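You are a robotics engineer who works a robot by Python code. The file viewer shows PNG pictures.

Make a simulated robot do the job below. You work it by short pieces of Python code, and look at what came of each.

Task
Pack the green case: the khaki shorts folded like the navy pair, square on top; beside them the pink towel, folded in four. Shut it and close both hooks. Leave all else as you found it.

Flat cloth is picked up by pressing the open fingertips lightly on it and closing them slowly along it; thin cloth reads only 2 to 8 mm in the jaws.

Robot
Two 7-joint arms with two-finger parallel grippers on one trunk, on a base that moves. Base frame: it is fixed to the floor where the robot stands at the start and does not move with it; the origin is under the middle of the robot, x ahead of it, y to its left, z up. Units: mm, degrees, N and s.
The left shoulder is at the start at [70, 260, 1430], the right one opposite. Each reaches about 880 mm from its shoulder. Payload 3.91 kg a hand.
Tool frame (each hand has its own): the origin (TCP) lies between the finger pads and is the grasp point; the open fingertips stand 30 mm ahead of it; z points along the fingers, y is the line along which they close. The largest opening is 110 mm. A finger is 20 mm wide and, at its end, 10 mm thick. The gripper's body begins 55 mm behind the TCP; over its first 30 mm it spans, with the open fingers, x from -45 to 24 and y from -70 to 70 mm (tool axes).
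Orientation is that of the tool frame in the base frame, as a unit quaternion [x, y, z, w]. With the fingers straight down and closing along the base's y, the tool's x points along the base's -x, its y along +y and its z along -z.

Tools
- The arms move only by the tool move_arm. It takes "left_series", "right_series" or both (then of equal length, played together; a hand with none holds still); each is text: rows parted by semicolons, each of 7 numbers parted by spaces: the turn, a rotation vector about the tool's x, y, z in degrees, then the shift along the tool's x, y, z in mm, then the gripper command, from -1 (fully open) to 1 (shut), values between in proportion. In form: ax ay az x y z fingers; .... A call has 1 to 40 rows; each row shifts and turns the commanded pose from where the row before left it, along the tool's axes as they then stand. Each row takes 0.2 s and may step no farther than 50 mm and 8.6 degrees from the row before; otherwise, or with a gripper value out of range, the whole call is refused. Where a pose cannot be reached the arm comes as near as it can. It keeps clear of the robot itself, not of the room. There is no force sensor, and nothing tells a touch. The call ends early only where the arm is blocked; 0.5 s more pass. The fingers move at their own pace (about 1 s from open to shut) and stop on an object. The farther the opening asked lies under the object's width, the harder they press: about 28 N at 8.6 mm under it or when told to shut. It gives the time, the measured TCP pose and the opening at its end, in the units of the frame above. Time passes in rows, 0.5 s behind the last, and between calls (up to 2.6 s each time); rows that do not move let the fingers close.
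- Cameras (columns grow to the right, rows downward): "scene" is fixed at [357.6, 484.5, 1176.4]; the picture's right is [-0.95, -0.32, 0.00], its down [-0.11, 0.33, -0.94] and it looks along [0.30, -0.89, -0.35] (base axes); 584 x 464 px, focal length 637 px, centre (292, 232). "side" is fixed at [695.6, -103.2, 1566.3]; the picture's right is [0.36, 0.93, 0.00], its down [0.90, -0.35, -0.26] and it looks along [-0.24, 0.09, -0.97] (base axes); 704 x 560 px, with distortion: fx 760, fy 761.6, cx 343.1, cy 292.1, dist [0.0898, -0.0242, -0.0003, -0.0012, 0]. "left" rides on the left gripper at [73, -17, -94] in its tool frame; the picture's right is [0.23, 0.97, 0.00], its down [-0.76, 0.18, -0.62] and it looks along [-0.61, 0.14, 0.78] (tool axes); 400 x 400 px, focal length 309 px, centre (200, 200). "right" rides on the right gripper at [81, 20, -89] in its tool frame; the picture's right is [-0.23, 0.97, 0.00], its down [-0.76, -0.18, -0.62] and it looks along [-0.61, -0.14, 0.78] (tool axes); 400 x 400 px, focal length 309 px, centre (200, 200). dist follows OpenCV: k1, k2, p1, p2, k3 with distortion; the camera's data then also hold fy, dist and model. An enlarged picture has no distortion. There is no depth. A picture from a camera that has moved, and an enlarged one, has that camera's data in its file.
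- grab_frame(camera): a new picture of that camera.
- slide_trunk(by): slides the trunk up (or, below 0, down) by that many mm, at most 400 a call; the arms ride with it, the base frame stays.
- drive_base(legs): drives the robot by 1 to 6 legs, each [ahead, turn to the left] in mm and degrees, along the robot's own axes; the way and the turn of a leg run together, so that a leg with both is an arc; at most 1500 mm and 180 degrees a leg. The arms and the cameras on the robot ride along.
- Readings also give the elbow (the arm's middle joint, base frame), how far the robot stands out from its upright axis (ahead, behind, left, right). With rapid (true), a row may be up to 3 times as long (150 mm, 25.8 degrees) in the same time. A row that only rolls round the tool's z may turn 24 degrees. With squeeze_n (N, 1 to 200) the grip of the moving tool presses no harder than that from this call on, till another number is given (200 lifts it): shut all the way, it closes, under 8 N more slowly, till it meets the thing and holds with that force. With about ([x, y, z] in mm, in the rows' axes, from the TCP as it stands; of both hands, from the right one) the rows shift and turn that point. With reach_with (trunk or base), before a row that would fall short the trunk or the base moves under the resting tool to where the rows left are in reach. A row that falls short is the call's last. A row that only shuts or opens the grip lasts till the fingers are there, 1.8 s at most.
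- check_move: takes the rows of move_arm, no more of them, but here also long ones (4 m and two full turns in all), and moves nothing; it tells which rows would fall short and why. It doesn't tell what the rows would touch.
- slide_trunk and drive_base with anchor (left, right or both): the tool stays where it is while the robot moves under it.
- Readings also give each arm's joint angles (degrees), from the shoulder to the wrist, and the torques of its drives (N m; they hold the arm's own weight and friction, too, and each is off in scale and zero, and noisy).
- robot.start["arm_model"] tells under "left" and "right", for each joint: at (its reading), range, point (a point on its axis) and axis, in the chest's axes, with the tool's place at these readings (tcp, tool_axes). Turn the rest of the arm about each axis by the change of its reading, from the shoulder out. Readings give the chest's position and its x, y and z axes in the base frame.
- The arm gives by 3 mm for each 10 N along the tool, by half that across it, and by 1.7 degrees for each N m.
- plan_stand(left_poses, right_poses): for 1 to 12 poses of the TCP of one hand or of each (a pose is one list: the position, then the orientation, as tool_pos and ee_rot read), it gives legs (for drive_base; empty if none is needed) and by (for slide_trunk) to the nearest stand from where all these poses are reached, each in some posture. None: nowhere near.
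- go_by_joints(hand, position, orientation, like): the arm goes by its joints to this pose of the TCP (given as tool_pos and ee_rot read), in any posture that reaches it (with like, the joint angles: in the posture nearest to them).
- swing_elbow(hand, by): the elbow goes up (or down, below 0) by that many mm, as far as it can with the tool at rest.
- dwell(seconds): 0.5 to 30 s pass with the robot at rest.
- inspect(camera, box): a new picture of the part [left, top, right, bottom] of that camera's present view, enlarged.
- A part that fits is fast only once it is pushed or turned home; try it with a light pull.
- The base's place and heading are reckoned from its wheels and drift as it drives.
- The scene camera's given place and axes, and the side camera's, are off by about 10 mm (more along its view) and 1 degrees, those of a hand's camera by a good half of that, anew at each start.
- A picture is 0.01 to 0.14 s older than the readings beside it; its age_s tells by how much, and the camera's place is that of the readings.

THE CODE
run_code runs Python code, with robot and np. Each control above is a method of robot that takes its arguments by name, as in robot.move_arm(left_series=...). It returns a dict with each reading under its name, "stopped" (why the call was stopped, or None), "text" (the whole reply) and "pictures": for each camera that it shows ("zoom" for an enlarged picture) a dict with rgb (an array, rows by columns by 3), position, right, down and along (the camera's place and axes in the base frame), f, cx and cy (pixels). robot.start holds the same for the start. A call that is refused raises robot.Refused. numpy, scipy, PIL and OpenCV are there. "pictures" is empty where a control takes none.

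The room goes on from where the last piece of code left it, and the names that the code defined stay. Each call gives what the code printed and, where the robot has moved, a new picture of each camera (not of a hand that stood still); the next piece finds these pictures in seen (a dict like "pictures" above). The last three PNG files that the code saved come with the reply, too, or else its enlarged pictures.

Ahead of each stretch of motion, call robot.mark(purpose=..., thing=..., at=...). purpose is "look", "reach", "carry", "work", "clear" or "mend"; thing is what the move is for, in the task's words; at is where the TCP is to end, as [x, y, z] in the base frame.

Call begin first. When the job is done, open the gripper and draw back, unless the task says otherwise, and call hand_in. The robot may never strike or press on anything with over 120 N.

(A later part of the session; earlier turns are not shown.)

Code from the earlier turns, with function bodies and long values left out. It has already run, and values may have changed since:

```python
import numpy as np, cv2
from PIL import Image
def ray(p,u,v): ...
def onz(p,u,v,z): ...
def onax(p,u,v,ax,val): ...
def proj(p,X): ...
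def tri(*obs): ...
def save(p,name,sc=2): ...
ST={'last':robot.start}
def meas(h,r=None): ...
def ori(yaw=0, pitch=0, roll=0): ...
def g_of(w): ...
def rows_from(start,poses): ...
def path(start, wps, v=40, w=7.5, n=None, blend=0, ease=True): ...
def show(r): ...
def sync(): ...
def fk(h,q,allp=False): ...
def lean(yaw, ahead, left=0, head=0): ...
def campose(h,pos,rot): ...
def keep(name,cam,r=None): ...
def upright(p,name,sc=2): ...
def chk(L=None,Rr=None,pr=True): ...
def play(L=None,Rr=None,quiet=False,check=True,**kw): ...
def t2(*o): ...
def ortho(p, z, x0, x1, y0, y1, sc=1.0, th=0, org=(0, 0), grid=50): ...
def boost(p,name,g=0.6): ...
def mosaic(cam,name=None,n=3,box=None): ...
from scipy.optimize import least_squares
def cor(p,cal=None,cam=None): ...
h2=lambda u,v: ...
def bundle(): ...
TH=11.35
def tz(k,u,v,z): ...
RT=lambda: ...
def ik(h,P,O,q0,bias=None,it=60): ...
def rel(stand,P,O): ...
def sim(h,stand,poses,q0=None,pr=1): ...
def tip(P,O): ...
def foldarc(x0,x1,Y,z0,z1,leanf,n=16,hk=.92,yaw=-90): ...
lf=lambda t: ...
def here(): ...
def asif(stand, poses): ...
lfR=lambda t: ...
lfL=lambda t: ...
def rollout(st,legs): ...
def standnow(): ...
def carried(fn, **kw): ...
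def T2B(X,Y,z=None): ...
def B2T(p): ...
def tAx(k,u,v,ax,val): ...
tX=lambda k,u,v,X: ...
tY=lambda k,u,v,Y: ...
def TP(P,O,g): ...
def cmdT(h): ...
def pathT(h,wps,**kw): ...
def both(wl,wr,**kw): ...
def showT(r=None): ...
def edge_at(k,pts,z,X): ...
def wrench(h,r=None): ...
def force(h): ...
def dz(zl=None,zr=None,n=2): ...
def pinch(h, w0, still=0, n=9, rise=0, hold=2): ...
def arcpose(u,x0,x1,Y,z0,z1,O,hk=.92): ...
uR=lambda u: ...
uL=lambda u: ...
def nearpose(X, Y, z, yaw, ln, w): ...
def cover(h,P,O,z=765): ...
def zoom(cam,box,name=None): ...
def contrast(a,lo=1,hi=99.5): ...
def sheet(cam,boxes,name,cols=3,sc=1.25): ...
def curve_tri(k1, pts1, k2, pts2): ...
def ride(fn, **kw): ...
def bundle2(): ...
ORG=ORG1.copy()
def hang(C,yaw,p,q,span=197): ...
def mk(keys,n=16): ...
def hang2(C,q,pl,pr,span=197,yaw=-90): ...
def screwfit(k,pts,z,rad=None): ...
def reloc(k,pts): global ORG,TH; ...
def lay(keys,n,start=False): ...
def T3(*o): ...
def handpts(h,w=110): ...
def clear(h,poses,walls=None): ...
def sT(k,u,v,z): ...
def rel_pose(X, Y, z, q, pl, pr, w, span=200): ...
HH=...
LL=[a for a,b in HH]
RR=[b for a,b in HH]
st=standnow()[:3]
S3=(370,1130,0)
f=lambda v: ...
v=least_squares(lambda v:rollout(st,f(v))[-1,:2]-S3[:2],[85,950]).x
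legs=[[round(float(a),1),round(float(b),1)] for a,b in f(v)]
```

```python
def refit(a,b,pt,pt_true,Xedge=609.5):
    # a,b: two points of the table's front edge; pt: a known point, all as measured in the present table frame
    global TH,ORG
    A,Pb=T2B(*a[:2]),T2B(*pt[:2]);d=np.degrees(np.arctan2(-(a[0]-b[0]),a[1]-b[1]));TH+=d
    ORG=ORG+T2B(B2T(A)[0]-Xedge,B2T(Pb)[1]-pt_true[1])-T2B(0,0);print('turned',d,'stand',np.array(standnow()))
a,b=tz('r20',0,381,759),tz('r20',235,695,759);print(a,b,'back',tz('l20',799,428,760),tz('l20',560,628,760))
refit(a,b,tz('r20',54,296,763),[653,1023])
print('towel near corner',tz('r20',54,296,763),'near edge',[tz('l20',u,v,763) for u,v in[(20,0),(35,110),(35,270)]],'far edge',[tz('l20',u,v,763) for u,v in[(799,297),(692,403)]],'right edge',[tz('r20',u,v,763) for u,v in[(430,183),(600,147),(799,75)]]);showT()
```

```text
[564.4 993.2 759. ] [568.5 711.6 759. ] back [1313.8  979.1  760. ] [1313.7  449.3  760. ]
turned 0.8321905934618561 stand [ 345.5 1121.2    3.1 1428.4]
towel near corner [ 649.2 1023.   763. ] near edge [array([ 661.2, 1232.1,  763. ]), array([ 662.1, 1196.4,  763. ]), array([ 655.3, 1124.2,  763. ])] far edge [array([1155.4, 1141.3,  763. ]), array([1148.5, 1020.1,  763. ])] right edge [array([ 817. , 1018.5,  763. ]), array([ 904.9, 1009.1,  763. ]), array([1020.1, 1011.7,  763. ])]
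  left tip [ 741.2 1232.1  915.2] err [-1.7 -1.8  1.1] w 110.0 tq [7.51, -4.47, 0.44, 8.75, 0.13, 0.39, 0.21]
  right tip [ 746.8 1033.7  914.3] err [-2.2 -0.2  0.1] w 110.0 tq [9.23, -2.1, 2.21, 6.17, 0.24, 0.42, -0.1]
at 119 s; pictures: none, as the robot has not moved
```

```python
OT=lean(-90,0)
robot.mark(purpose='reach',thing='pink towel',at=T2B(903,1045,793).round().tolist())
r=play(*both([(tip([903,1280,885],OT),OT,g_of(64))],[(tip([903,1045,885],OT),OT,g_of(64))],v=38));showT()
mosaic('right','r21',2);mosaic('left','l21',2)
r=ride(robot.slide_trunk,by=-65);showT()
Image.fromarray(np.hstack([ortho(cor(k),763,550,1250,900,1450,1.2,TH,ORG) for k in('l21','r21')])).save('o1.png')
```

```text
t 121.2 stopped None
  left [ 589.7 1435.1  915.1] err [-1.5 -0.6  0.1] 0.2deg w 64.2 j [27.3, -6.7, -8.2, 66.9, -22.5, -95.5, -60.2]
  right [ 636.9 1204.1  915.3] err [-1.6 -1.4  0.3] 0.4deg w 64.0 j [24.7, -7.7, -17.4, 70.6, 7.8, -96.3, 104.3]
  left tip [ 901.4 1279.7  885.1] err [-1.6 -0.3  0.1] w 64.2 tq [24.36, -4.61, 0.86, 7.93, -0.03, 0.14, 0.07]
  right tip [ 901.2 1044.1  885.3] err [-1.9 -1.1  0.3] w 64.0 tq [21.32, -5.66, 0.9, 6.4, -0.23, 0.14, -0.12]
 stand [ 345.7 1121.     3.2 1363.7]
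t 122.6 stopped None
  left [ 589.8 1434.6  850.2] err [-1.6 -1.1 -0.1] 0.2deg w 64.2 j [27.3, -6.7, -8.3, 66.9, -22.6, -95.4, -60.1]
  right [ 637.4 1204.1  850.5] err [-1.3 -1.4  0.2] 0.4deg w 64.0 j [24.7, -7.7, -16.7, 70.6, 4.8, -96.2, 106.7]
  left tip [ 901.4 1279.2  820.2] err [-1.8 -0.7 -0.1] w 64.2 tq [24.56, -4.37, 0.57, 7.69, 0.07, 0.11, 0.15]
  right tip [ 901.7 1044.   820.5] err [-1.6 -1.1  0.2] w 64.0 tq [20.25, -5.79, 0.37, 5.92, -0.22, 0.05, -0.07]
at 123 s; pictures: scene, right, left, side, r21.png, l21.png, o1.png
```

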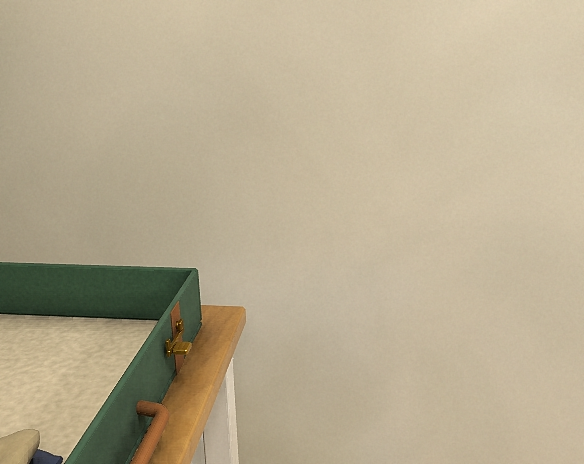

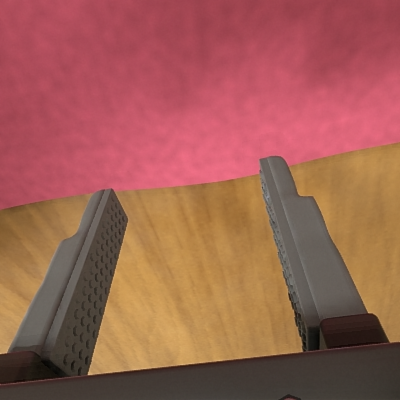

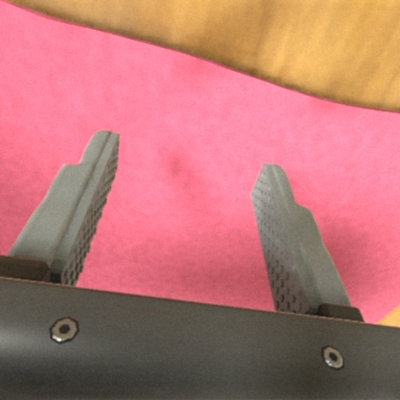

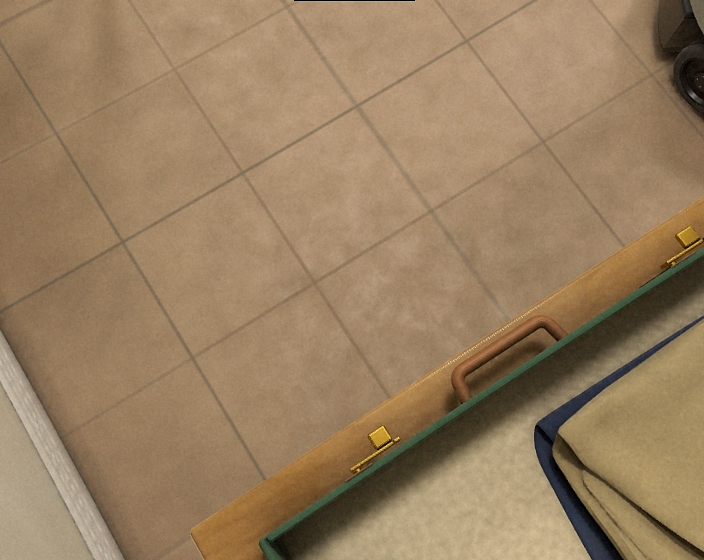

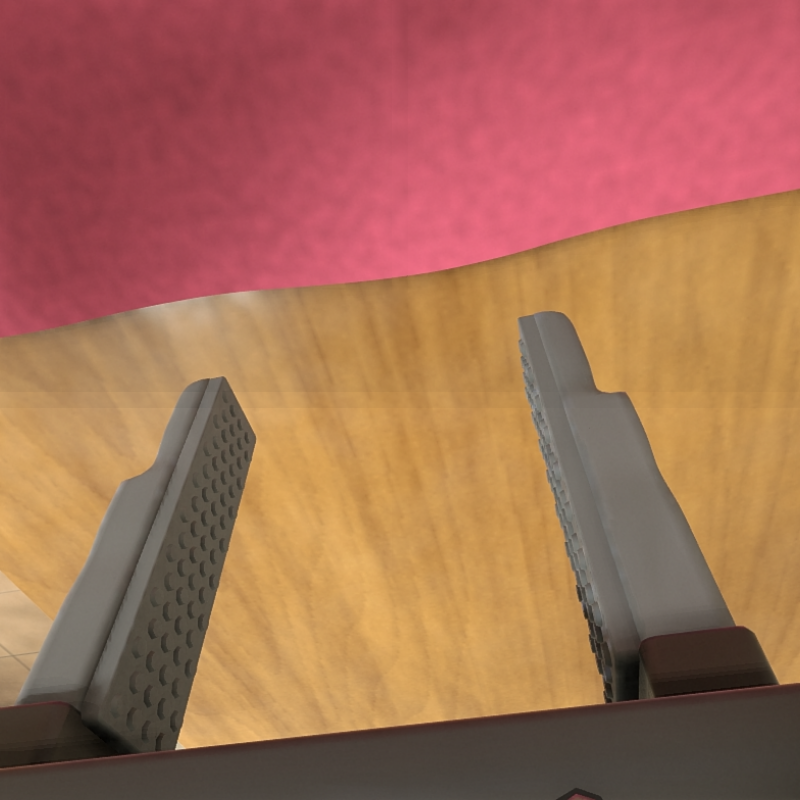

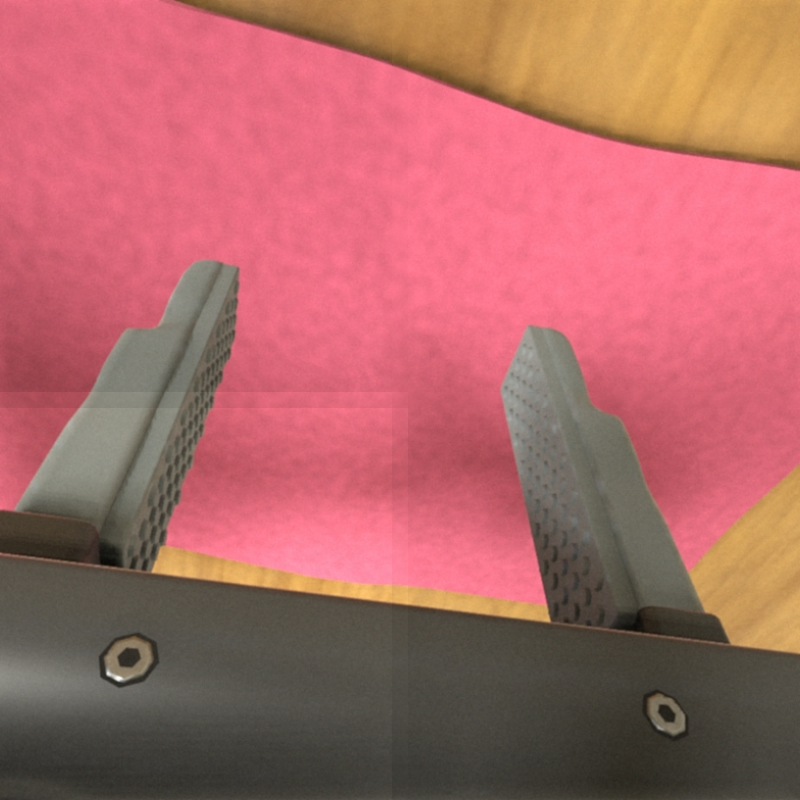

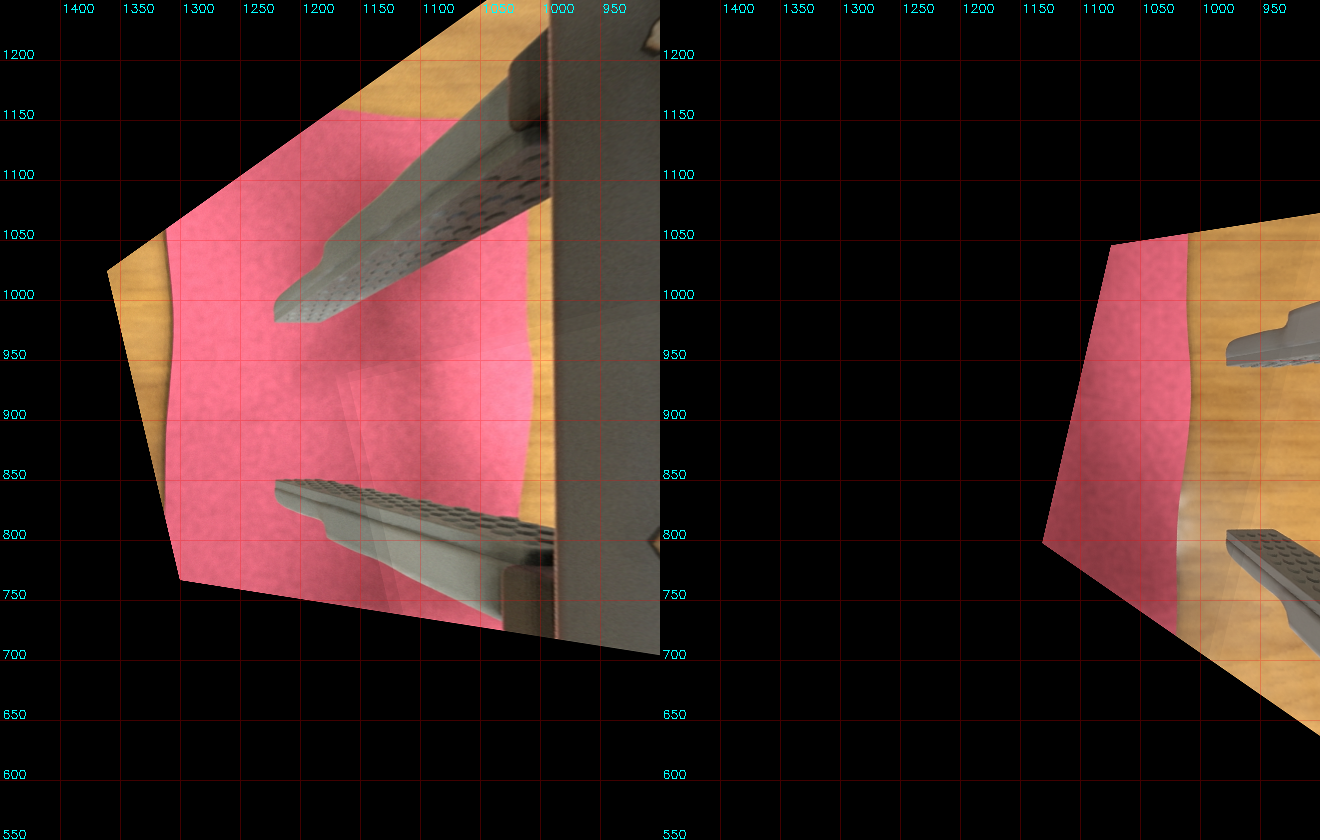

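```python
PL,PR=[905.5,1287],[903.5,1036]
L,Rr=both([(tip(PL+[772],OT),OT,None)],[(tip(PR+[772],OT),OT,None)],v=24)
L+=[TP(tip(PL+[z],OT),OT,g_of(64)) for z in(765,761)];Rr+=[TP(tip(PR+[z],OT),OT,g_of(64)) for z in(765,761)]
r=play(L,Rr);showT()
```

```text
t 124.2 stopped None
  left [ 591.2 1442.1  794.1] err [-1.  -1.   3.1] 0.2deg w 64.2 j [29.5, -4.3, -12.5, 53.6, -20.4, -82.9, -59.7]
  right [ 639.7 1195.9  793.8] err [-1.1 -0.9  2.8] 0.5deg w 64.0 j [25.3, -8.0, -14.7, 59.0, 4.7, -85.1, 105.1]
  left tip [ 904.4 1286.2  764.1] err [-1.2 -0.8  3.1] w 64.2 tq [21.5, -1.96, 0.94, 6.3, 0.08, 0.03, 0.08]
  right tip [ 902.3 1035.6  763.8] err [-1.3 -0.7  2.8] w 64.0 tq [18.33, -5.67, -0.24, 4.6, -0.16, 0.15, -0.03]
at 124 s; pictures: scene, right, left, side
```

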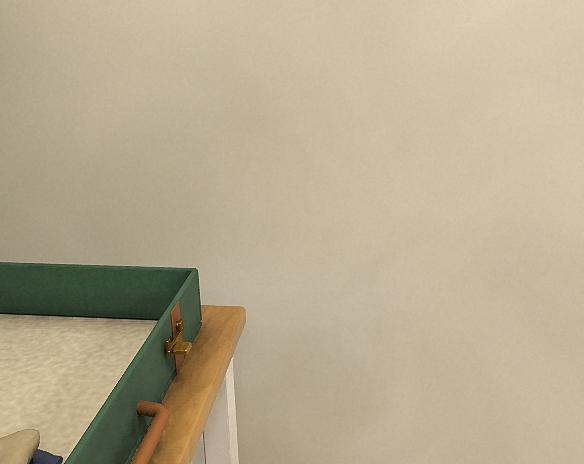

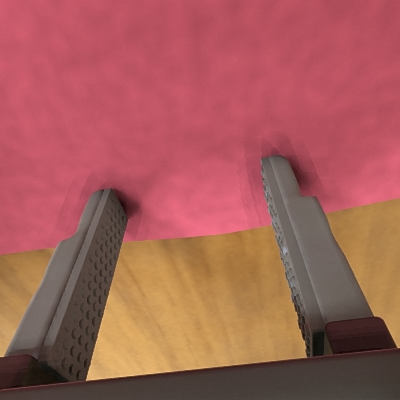

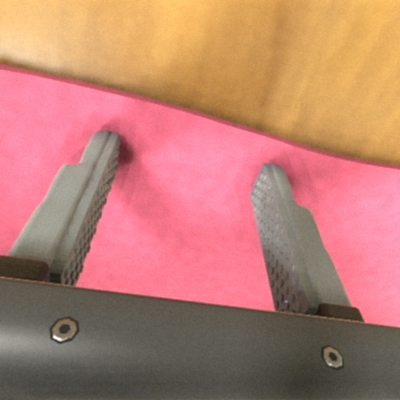

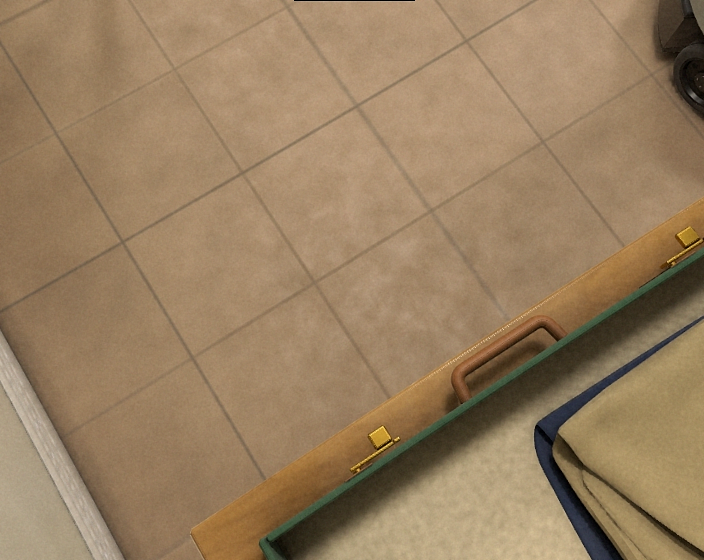

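```python
robot.mark(purpose='work',thing='pink towel',at=T2B(985,1036,1030).round().tolist())
ws=[56,48,40,32,24,16,8,0,0]
r=play([TP(tip(PL+[761.4],OT),OT,g_of(w)) for w in ws],[TP(tip(PR+[761.2],OT),OT,g_of(w)) for w in ws]);showT()
if min(r['left_gripper_width'],r['right_gripper_width'])>3:
    yw=-90-np.degrees(np.arctan2(2,251));k1=[904.5,1161.5,761.3,0,0,0,251,yw]
    LL,RR=lay([k1,[906,1161.5,800,2,0,0,251,yw],[930,1161.5,900,14,0,0,251,-90],[985,1161.5,1002,24,0,0,251,-90]],10)
    r=play(LL,RR);showT()
mosaic('right','r22',2);mosaic('left','l22',2);
```

```text
t 132.3 stopped None
  left [ 591.6 1442.1  794.6] err [-0.6 -1.   3.2] 0.5deg w 7.3 j [29.6, -4.4, -12.3, 53.5, -20.4, -83.1, -59.7]
  right [ 640.1 1196.7  793.9] err [-0.7 -0.1  2.7] 0.3deg w 8.3 j [25.4, -8.0, -15.1, 58.9, 5.1, -85.2, 105.3]
  left tip [ 904.6 1286.1  764.6] err [-0.8 -0.8  3.2] w 7.3 tq [21.36, -1.5, 1.25, 6.51, 0.21, 0.13, 0.15]
  right tip [ 902.9 1036.1  763.9] err [-0.7  0.   2.7] w 8.3 tq [17.26, -4.85, 0.31, 4.49, -0.07, -0.1, -0.1]
t 135.5 stopped None
  left [ 657.2 1455.4 1029.4] err [-0.9 -1.2 -0. ] 0.4deg w 7.0 j [32.5, -7.0, -7.6, 90.0, -25.9, -100.7, -58.8]
  right [ 707.3 1208.6 1029. ] err [-1.4 -2.2 -0.4] 0.4deg w 4.9 j [32.4, -0.9, -25.9, 93.4, 10.2, -102.1, 108.8]
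  left tip [ 983.7 1286.1 1001.9] err [-1.2 -1.  -0. ] w 7.0 tq [25.19, -4.29, 1.36, 7.71, 0.31, 0.28, 0.17]
  right tip [ 983.1 1034.3 1001.6] err [-1.8 -1.9 -0.4] w 4.9 tq [22.6, -2.68, 1.43, 6.88, 0.14, 0.48, 0.05]
at 137 s; pictures: scene, right, left, side, r22.png, l22.png
```

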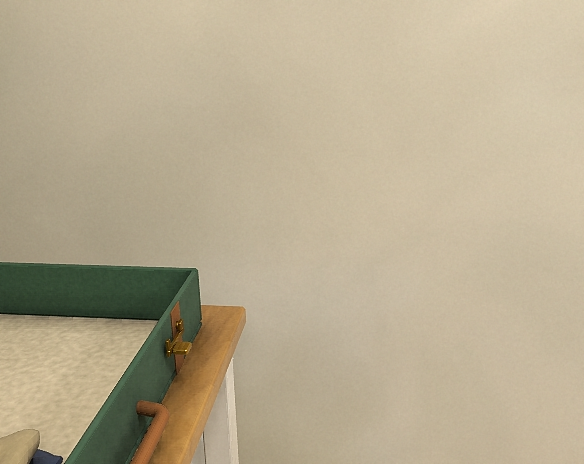

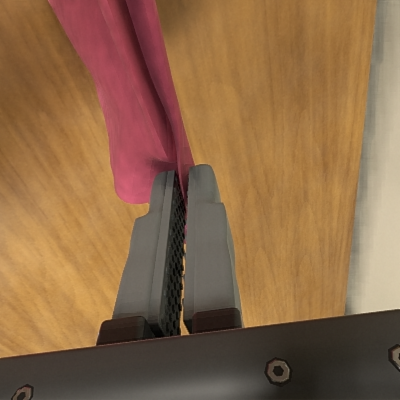

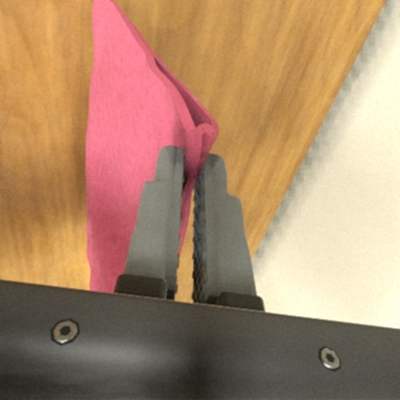

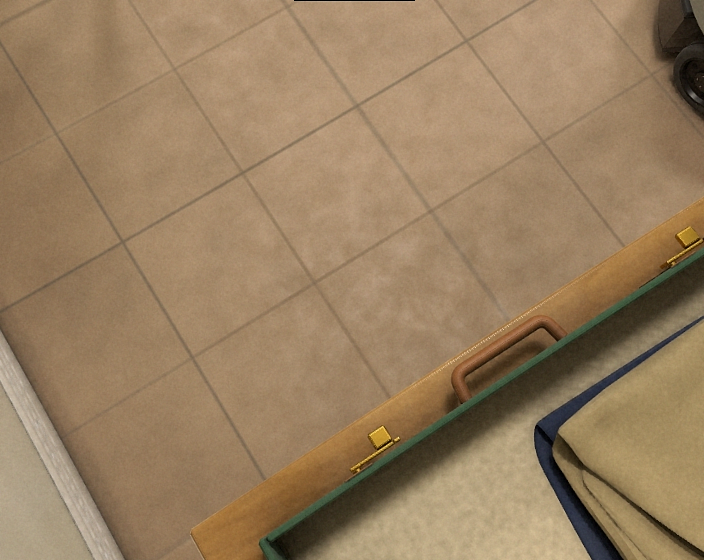

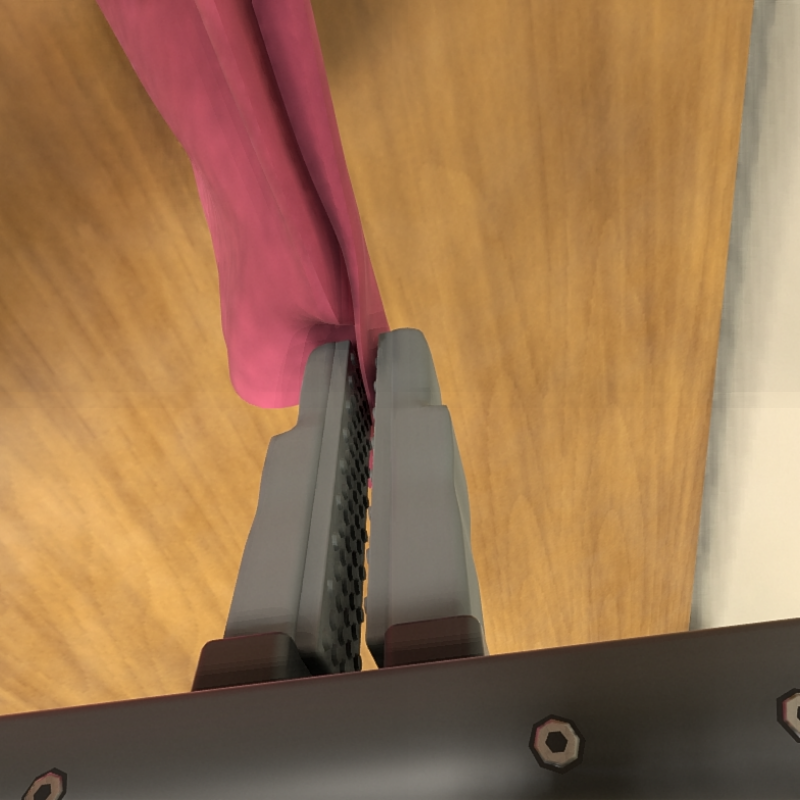

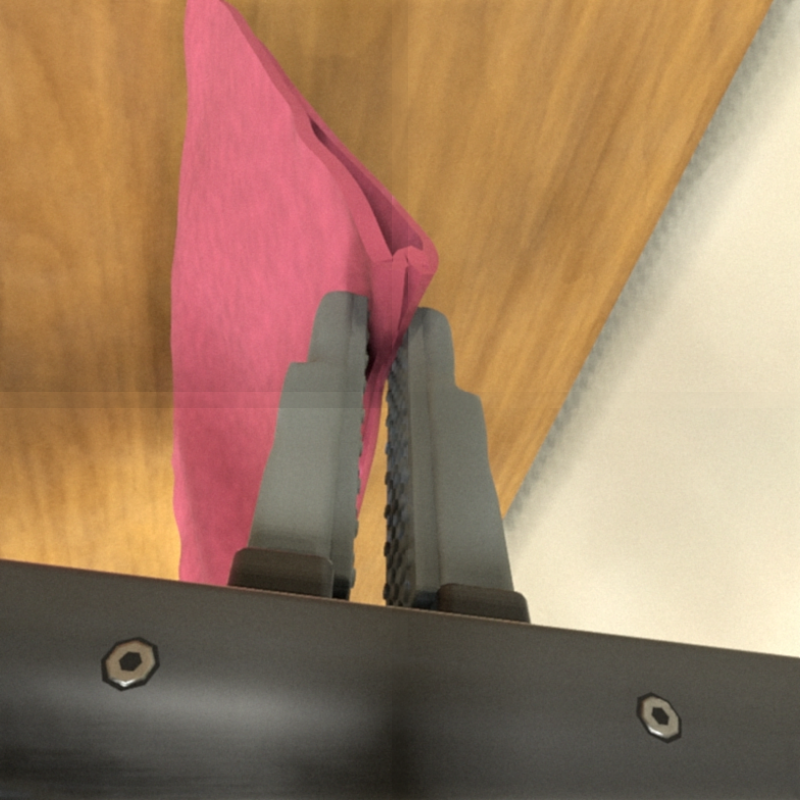

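```python
print('bottom edge',[tX('l22',u,v,975) for u,v in[(186,10),(173,290),(180,575)]],[tX('r22',u,v,965) for u,v in[(98,0),(195,175),(232,385)]])
robot.mark(purpose='work',thing='pink towel',at=T2B(745,1036,805).round().tolist())
LL,RR=lay([[985,1161.5,1002,24,0,0,251,-90],[962,1161.5,978,24,0,0,251,-90],[925,1161.5,948,24,0,0,251,-90],[840,1161.5,868,25,0,0,251,-90],[755,1161.5,781,28,0,0,251,-90]],13)
r=play(LL,RR);showT();mosaic('right','r23',2);mosaic('left','l23',2);
Image.fromarray(np.hstack([ortho(cor(k),766,650,1100,950,1400,1.5,TH,ORG) for k in('l23','r23')])).save('o1.png')
```

```text
bottom edge [array([ 975. , 1308.2,  795.1]), array([ 975. , 1152.1,  762. ]), array([975. , 912.1, 802.2])] [array([ 965. , 1116.2,  797.3]), array([ 965. , 1080.8,  969.1]), array([ 965. , 1197.7, 1261.1])]
t 140.0 stopped None
  left [ 428.9 1408.7  808.1] err [-2.1 -1.2  0.6] 0.7deg w 7.0 j [14.7, 28.9, -66.8, 105.2, 2.9, -72.5, -25.2]
  right [ 478.9 1163.1  807.1] err [-2.7 -1.  -0.4] 0.5deg w 4.9 j [19.4, 23.9, -80.5, 103.1, 24.3, -78.6, 150.7]
  left tip [ 752.6 1286.4  781.5] err [-2.3 -0.8  0.6] w 7.0 tq [11.48, 4.03, 3.51, 7.69, 0.78, 0.09, 0.1]
  right tip [ 752.1 1035.7  780.6] err [-2.8 -0.4 -0.4] w 4.9 tq [10.81, -0.54, 3.94, 5.53, 0.54, 0.08, -0.05]
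at 140 s; pictures: scene, right, left, side, r23.png, l23.png, o1.png
```

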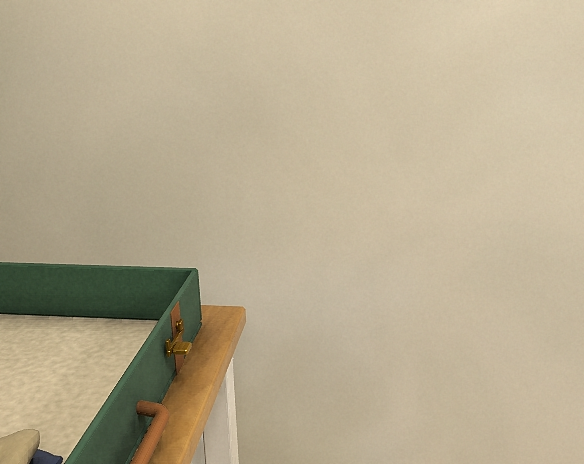

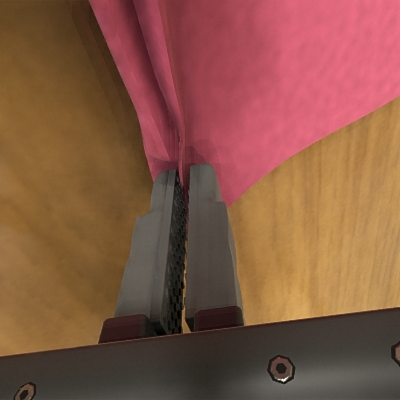

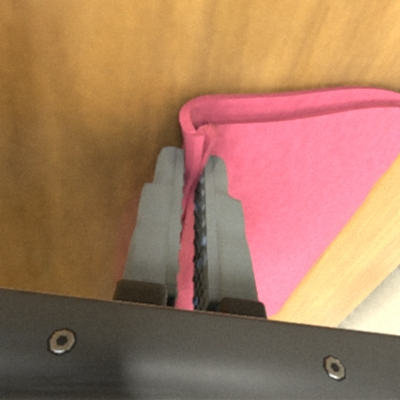

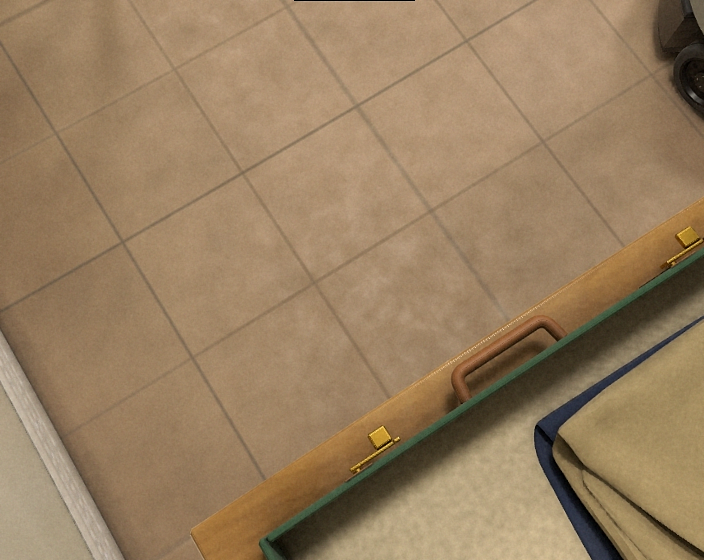

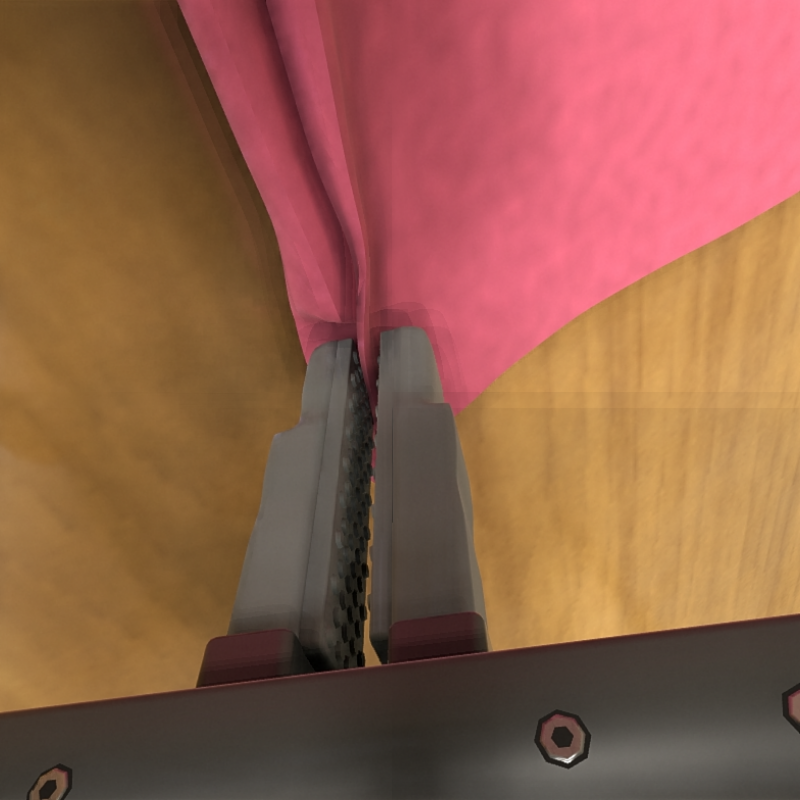

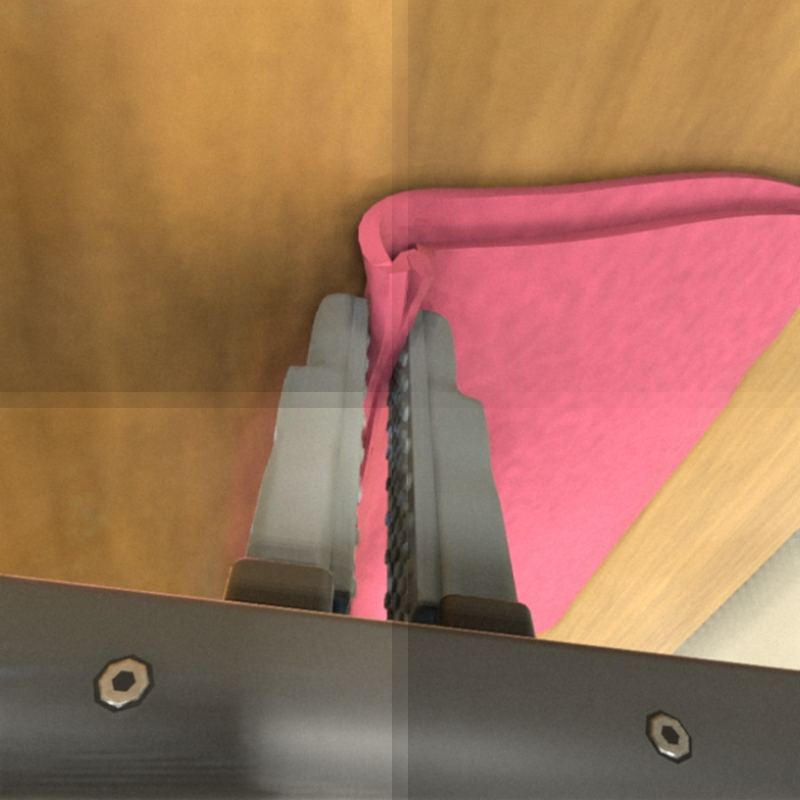

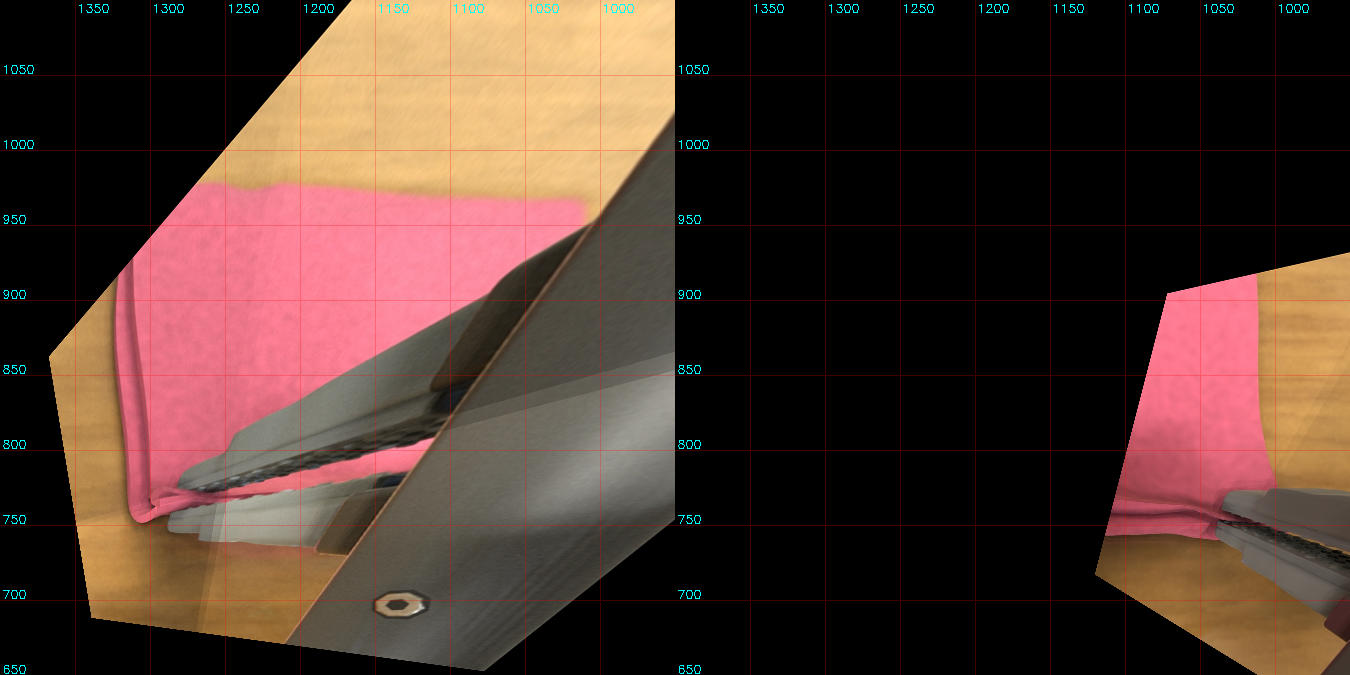

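```python
robot.mark(purpose='reach',thing='pink towel',at=T2B(745,1163,797).round().tolist())
HH=[rel_pose(X,1161.5,z,q,0,0,w,251) for X,z,q,w in[(758,785,26,18),(757,790,23,30),(748,794,20,36),(736,800,18,38),(728,815,18,42)]]
LL=[a for a,b in HH];RR=[b for a,b in HH];O2=ori(0,16)
wl=[TP(tip([760,1290,845],lean(-80,18)),lean(-80,18),g_of(60)),TP(tip([900,1265,860],lean(-45,18)),lean(-45,18),g_of(72)),TP(tip([940,1164,845],O2),O2,g_of(72))]
wr=[TP(tip([715,1036,840],lean(-80,18)),lean(-80,18),g_of(60)),TP(tip([720,1060,855],lean(-45,18)),lean(-45,18),g_of(72)),TP(tip([742,1164,845],O2),O2,g_of(72))]
a=path(list(LL[-1]),wl,v=36,w=7,blend=25);b=path(list(RR[-1]),wr,v=36,w=7,blend=25,n=len(a));print(len(a))
r=play(LL+a,RR+b);showT();mosaic('right','r24',2);mosaic('left','l24',2);
Image.fromarray(np.hstack([ortho(cor(k),768,650,1100,950,1400,1.5,TH,ORG) for k in('l24','r24')])).save('o1.png')
```

```text
15
t 144.8 stopped None
  left [ 641.4 1327.9  873.8] err [-1.3  0.  -0. ] 0.3deg w 71.8 j [28.7, -10.0, -32.6, 67.0, 5.4, -82.8, 25.7]
  right [ 446.8 1287.6  874.4] err [-1.9 -0.4  0.6] 0.2deg w 71.5 j [14.2, 0.5, -55.0, 99.1, -11.7, -98.6, 69.9]
  left tip [ 938.7 1164.4  844.9] err [-1.3  0.3 -0. ] w 71.8 tq [22.41, -9.49, 1.56, 8.7, 0.15, 0.29, 0.1]
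  right tip [ 740.  1164.1  845.6] err [-2.   0.   0.6] w 71.5 tq [11.2, -6.84, 1.71, 6.38, 0.28, 0.1, -0.01]
at 145 s; pictures: scene, right, left, side, r24.png, l24.png, o1.png
```

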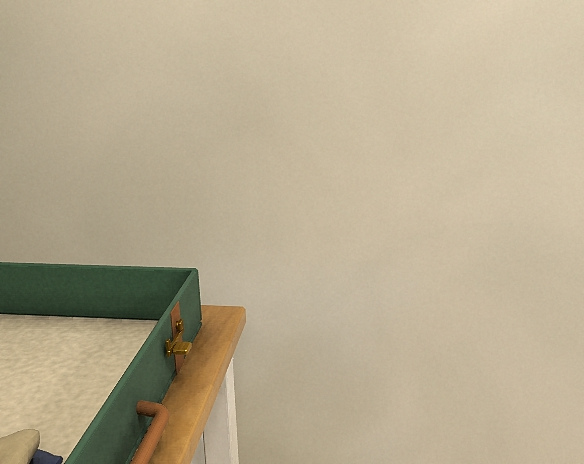

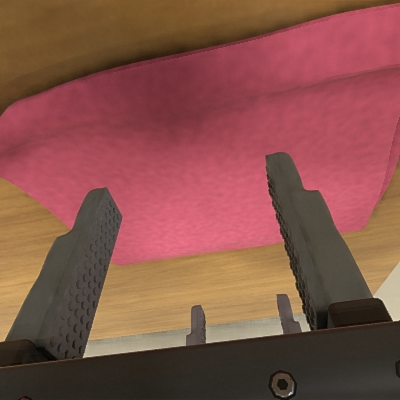

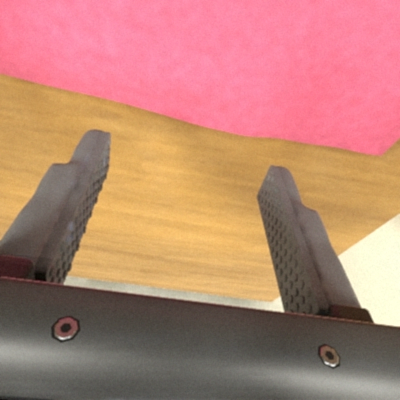

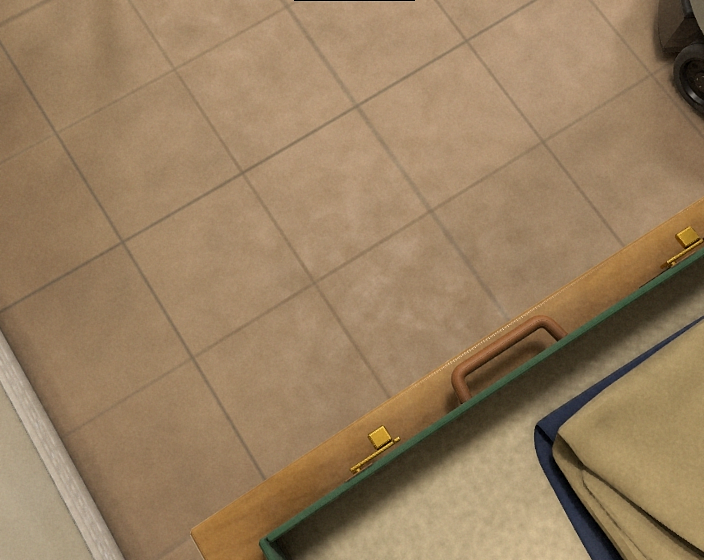

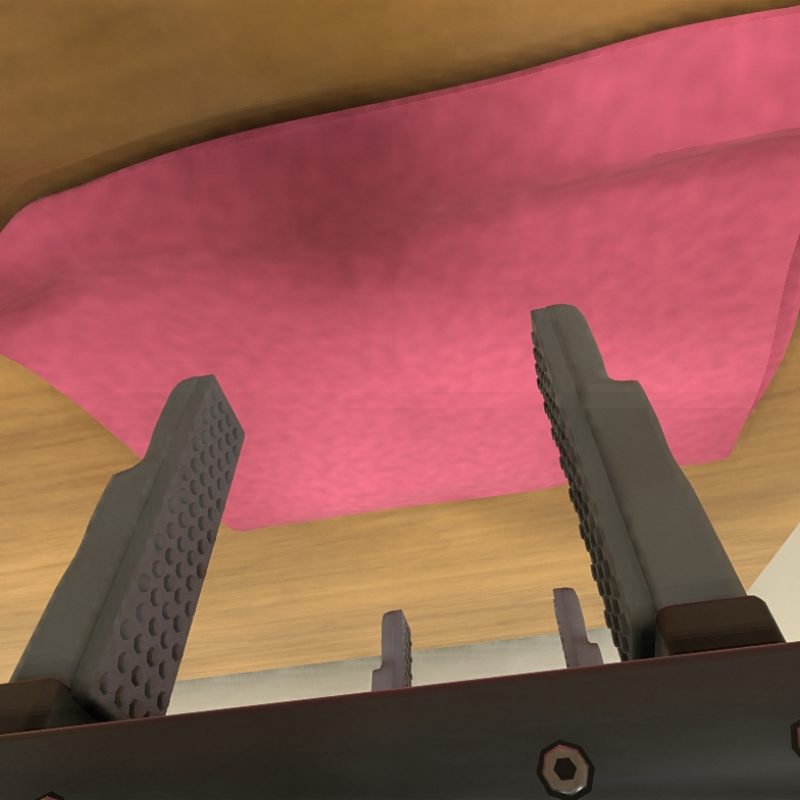

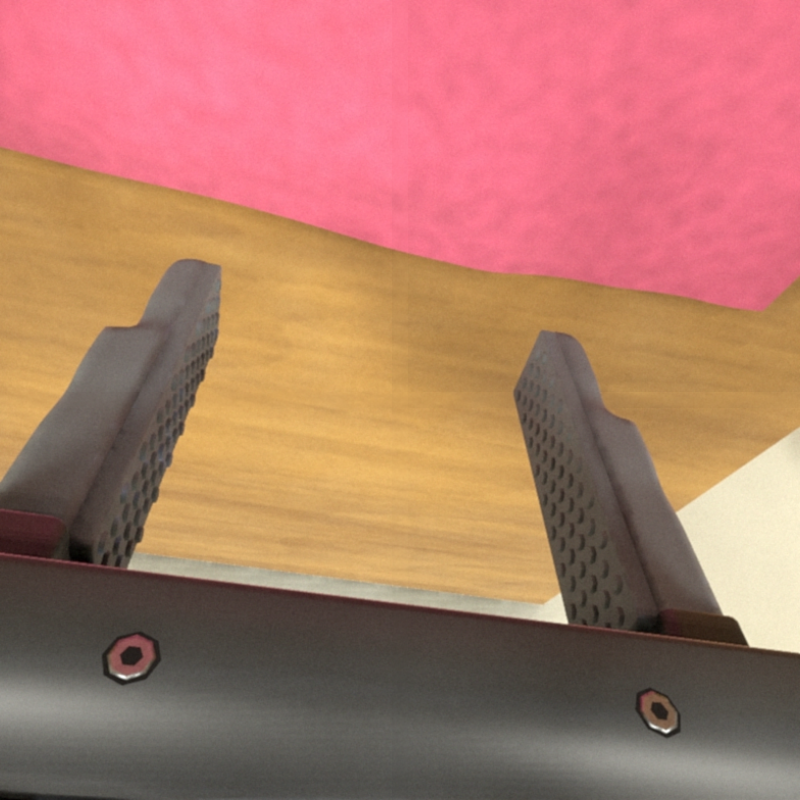

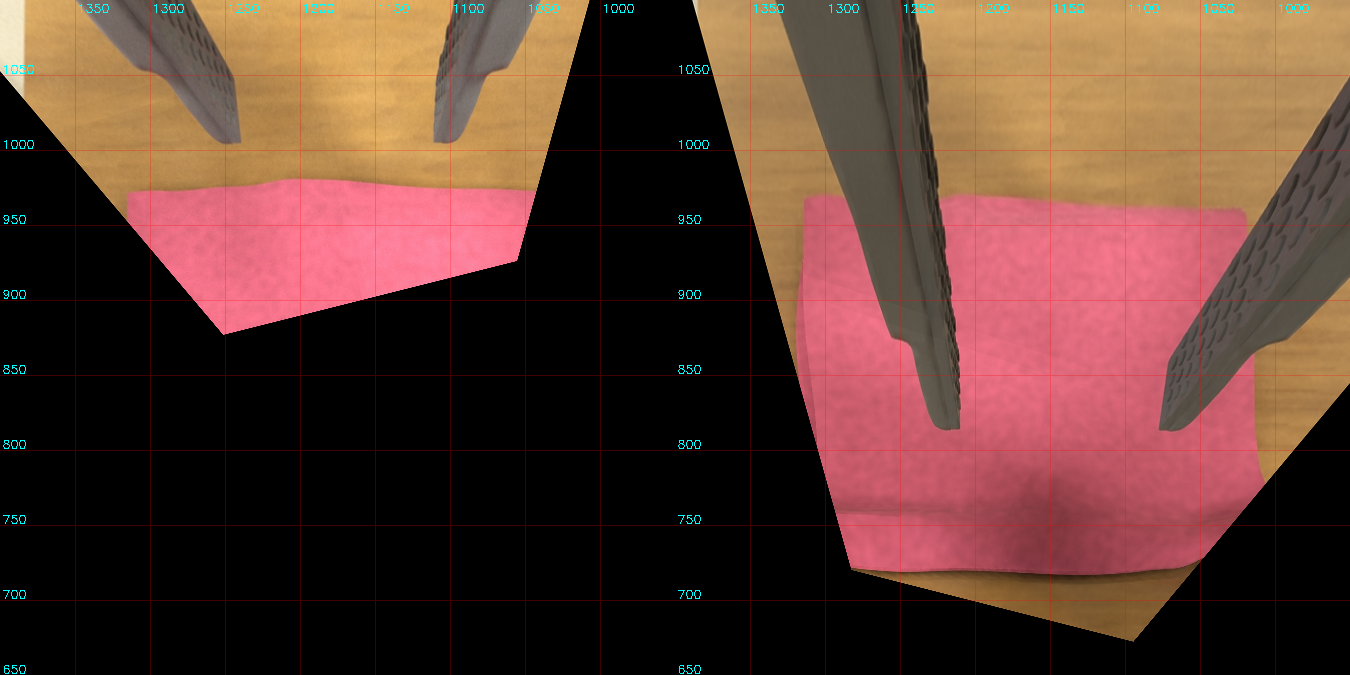

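```python
O2=ori(0,18);PL,PR=[944,1166.5],[752,1162.5]
L,Rr=both([(tip(PL+[782],O2),O2,g_of(76))],[(tip(PR+[782],O2),O2,g_of(76))],v=28)
L+=[TP(tip(PL+[z],O2),O2,g_of(76)) for z in(773,768)];Rr+=[TP(tip(PR+[z],O2),O2,g_of(76)) for z in(773,768)]
r=play(L,Rr);showT()
```

```text
t 146.5 stopped None
  left [ 643.9 1330.5  798.3] err [-1.2 -0.4  1.8] 0.3deg w 75.9 j [29.6, -10.6, -34.2, 50.8, 3.4, -65.9, 29.6]
  right [ 456.  1288.1  798. ] err [-1.9 -0.2  1.5] 0.5deg w 75.4 j [17.9, 3.2, -64.1, 85.7, -8.5, -83.5, 76.1]
  left tip [ 942.7 1166.5  769.8] err [-1.3 -0.2  1.8] w 75.9 tq [20.71, -9.32, 1.2, 6.93, 0.19, 0.16, 0.12]
  right tip [ 750.2 1162.7  769.5] err [-1.9  0.2  1.5] w 75.4 tq [10.46, -5.32, 1.31, 5.77, 0.22, 0.04, 0.04]
at 147 s; pictures: scene, right, left, side
```

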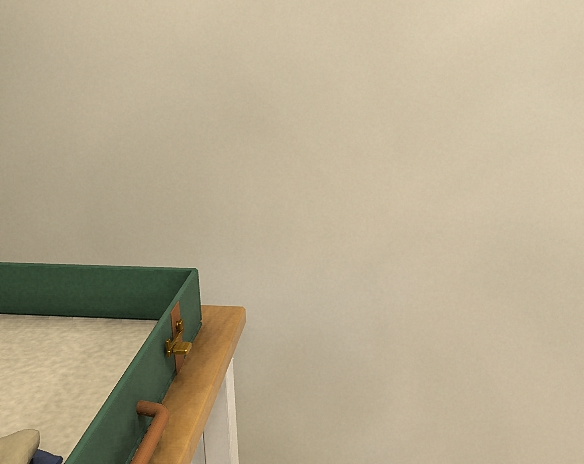

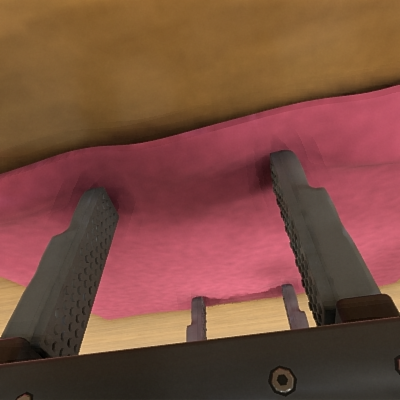

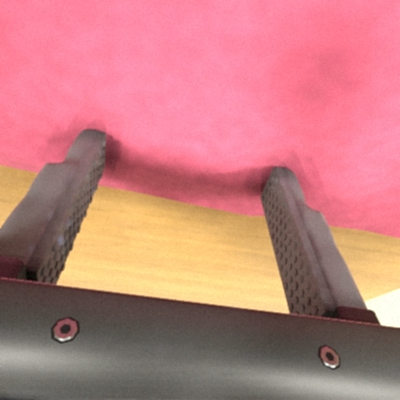

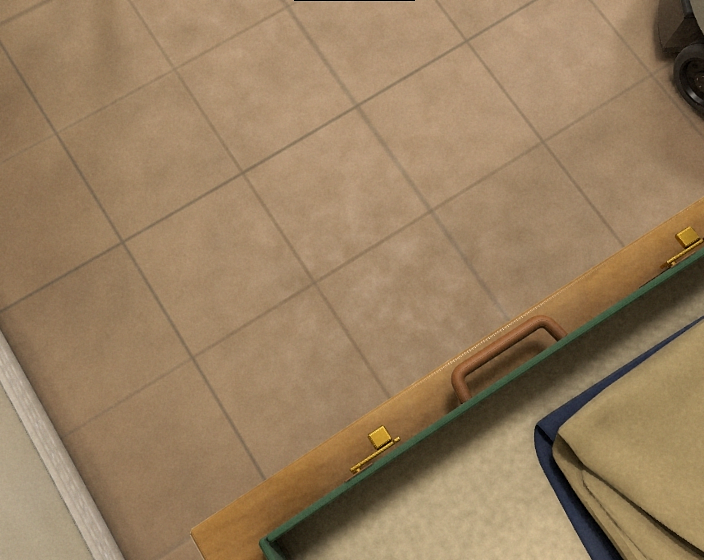

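```python
robot.mark(purpose='work',thing='pink towel',at=T2B(743,1163,798).round().tolist())
ws=[76,67,58,49,40,31,22,13,0,0]
r=play([TP(tip(PL+[767],O2),O2,g_of(w)) for w in ws],[TP(tip(PR+[766.8],O2),O2,g_of(w)) for w in ws]);showT()
if min(r['left_gripper_width'],r['right_gripper_width'])>9:
    robot.mark(purpose='carry',thing='pink towel',at=T2B(743,1163,860).round().tolist())
    r=ride(robot.slide_trunk,by=65);showT()
mosaic('right','r25',2);mosaic('left','l25',2);
```

```text
t 151.5 stopped None
  left [ 643.8 1329.9  798.1] err [-1.3 -1.   2.6] 0.3deg w 13.5 j [29.5, -10.5, -34.2, 50.9, 3.3, -65.5, 29.5]
  right [ 456.2 1288.1  797.9] err [-1.7 -0.2  2.6] 0.8deg w 10.1 j [18.1, 3.5, -64.7, 85.8, -8.1, -83.0, 76.2]
  left tip [ 942.6 1165.8  769.6] err [-1.5 -0.7  2.6] w 13.5 tq [19.61, -7.12, 1.06, 5.54, 0.31, 0.1, 0.16]
  right tip [ 750.6 1162.8  769.5] err [-1.7  0.1  2.6] w 10.1 tq [9.11, -5.05, 1.13, 4.17, -0.03, -0.28, 0.0]
 stand [ 346.1 1121.1    3.2 1427.8]
t 152.9 stopped None
  left [ 643.8 1330.7  860.4] err [-2.7 -0.4  0.9] 0.2deg w 13.0 j [29.6, -10.4, -34.4, 50.8, 2.8, -65.6, 30.2]
  right [ 456.6 1287.5  860. ] err [-2.7 -1.   0.7] 0.5deg w 9.9 j [18.2, 3.5, -64.5, 85.5, -9.4, -83.0, 77.2]
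  left tip [ 942.7 1166.6  831.9] err [-2.7  0.1  0.9] w 13.0 tq [23.9, -9.14, 1.52, 8.57, 0.36, 0.38, 0.12]
  right tip [ 750.7 1162.   831.5] err [-2.8 -0.5  0.7] w 9.9 tq [11.71, -6.53, 1.97, 7.03, 0.14, 0.02, -0.04]
at 153 s; pictures: scene, right, left, side, r25.png, l25.png
```

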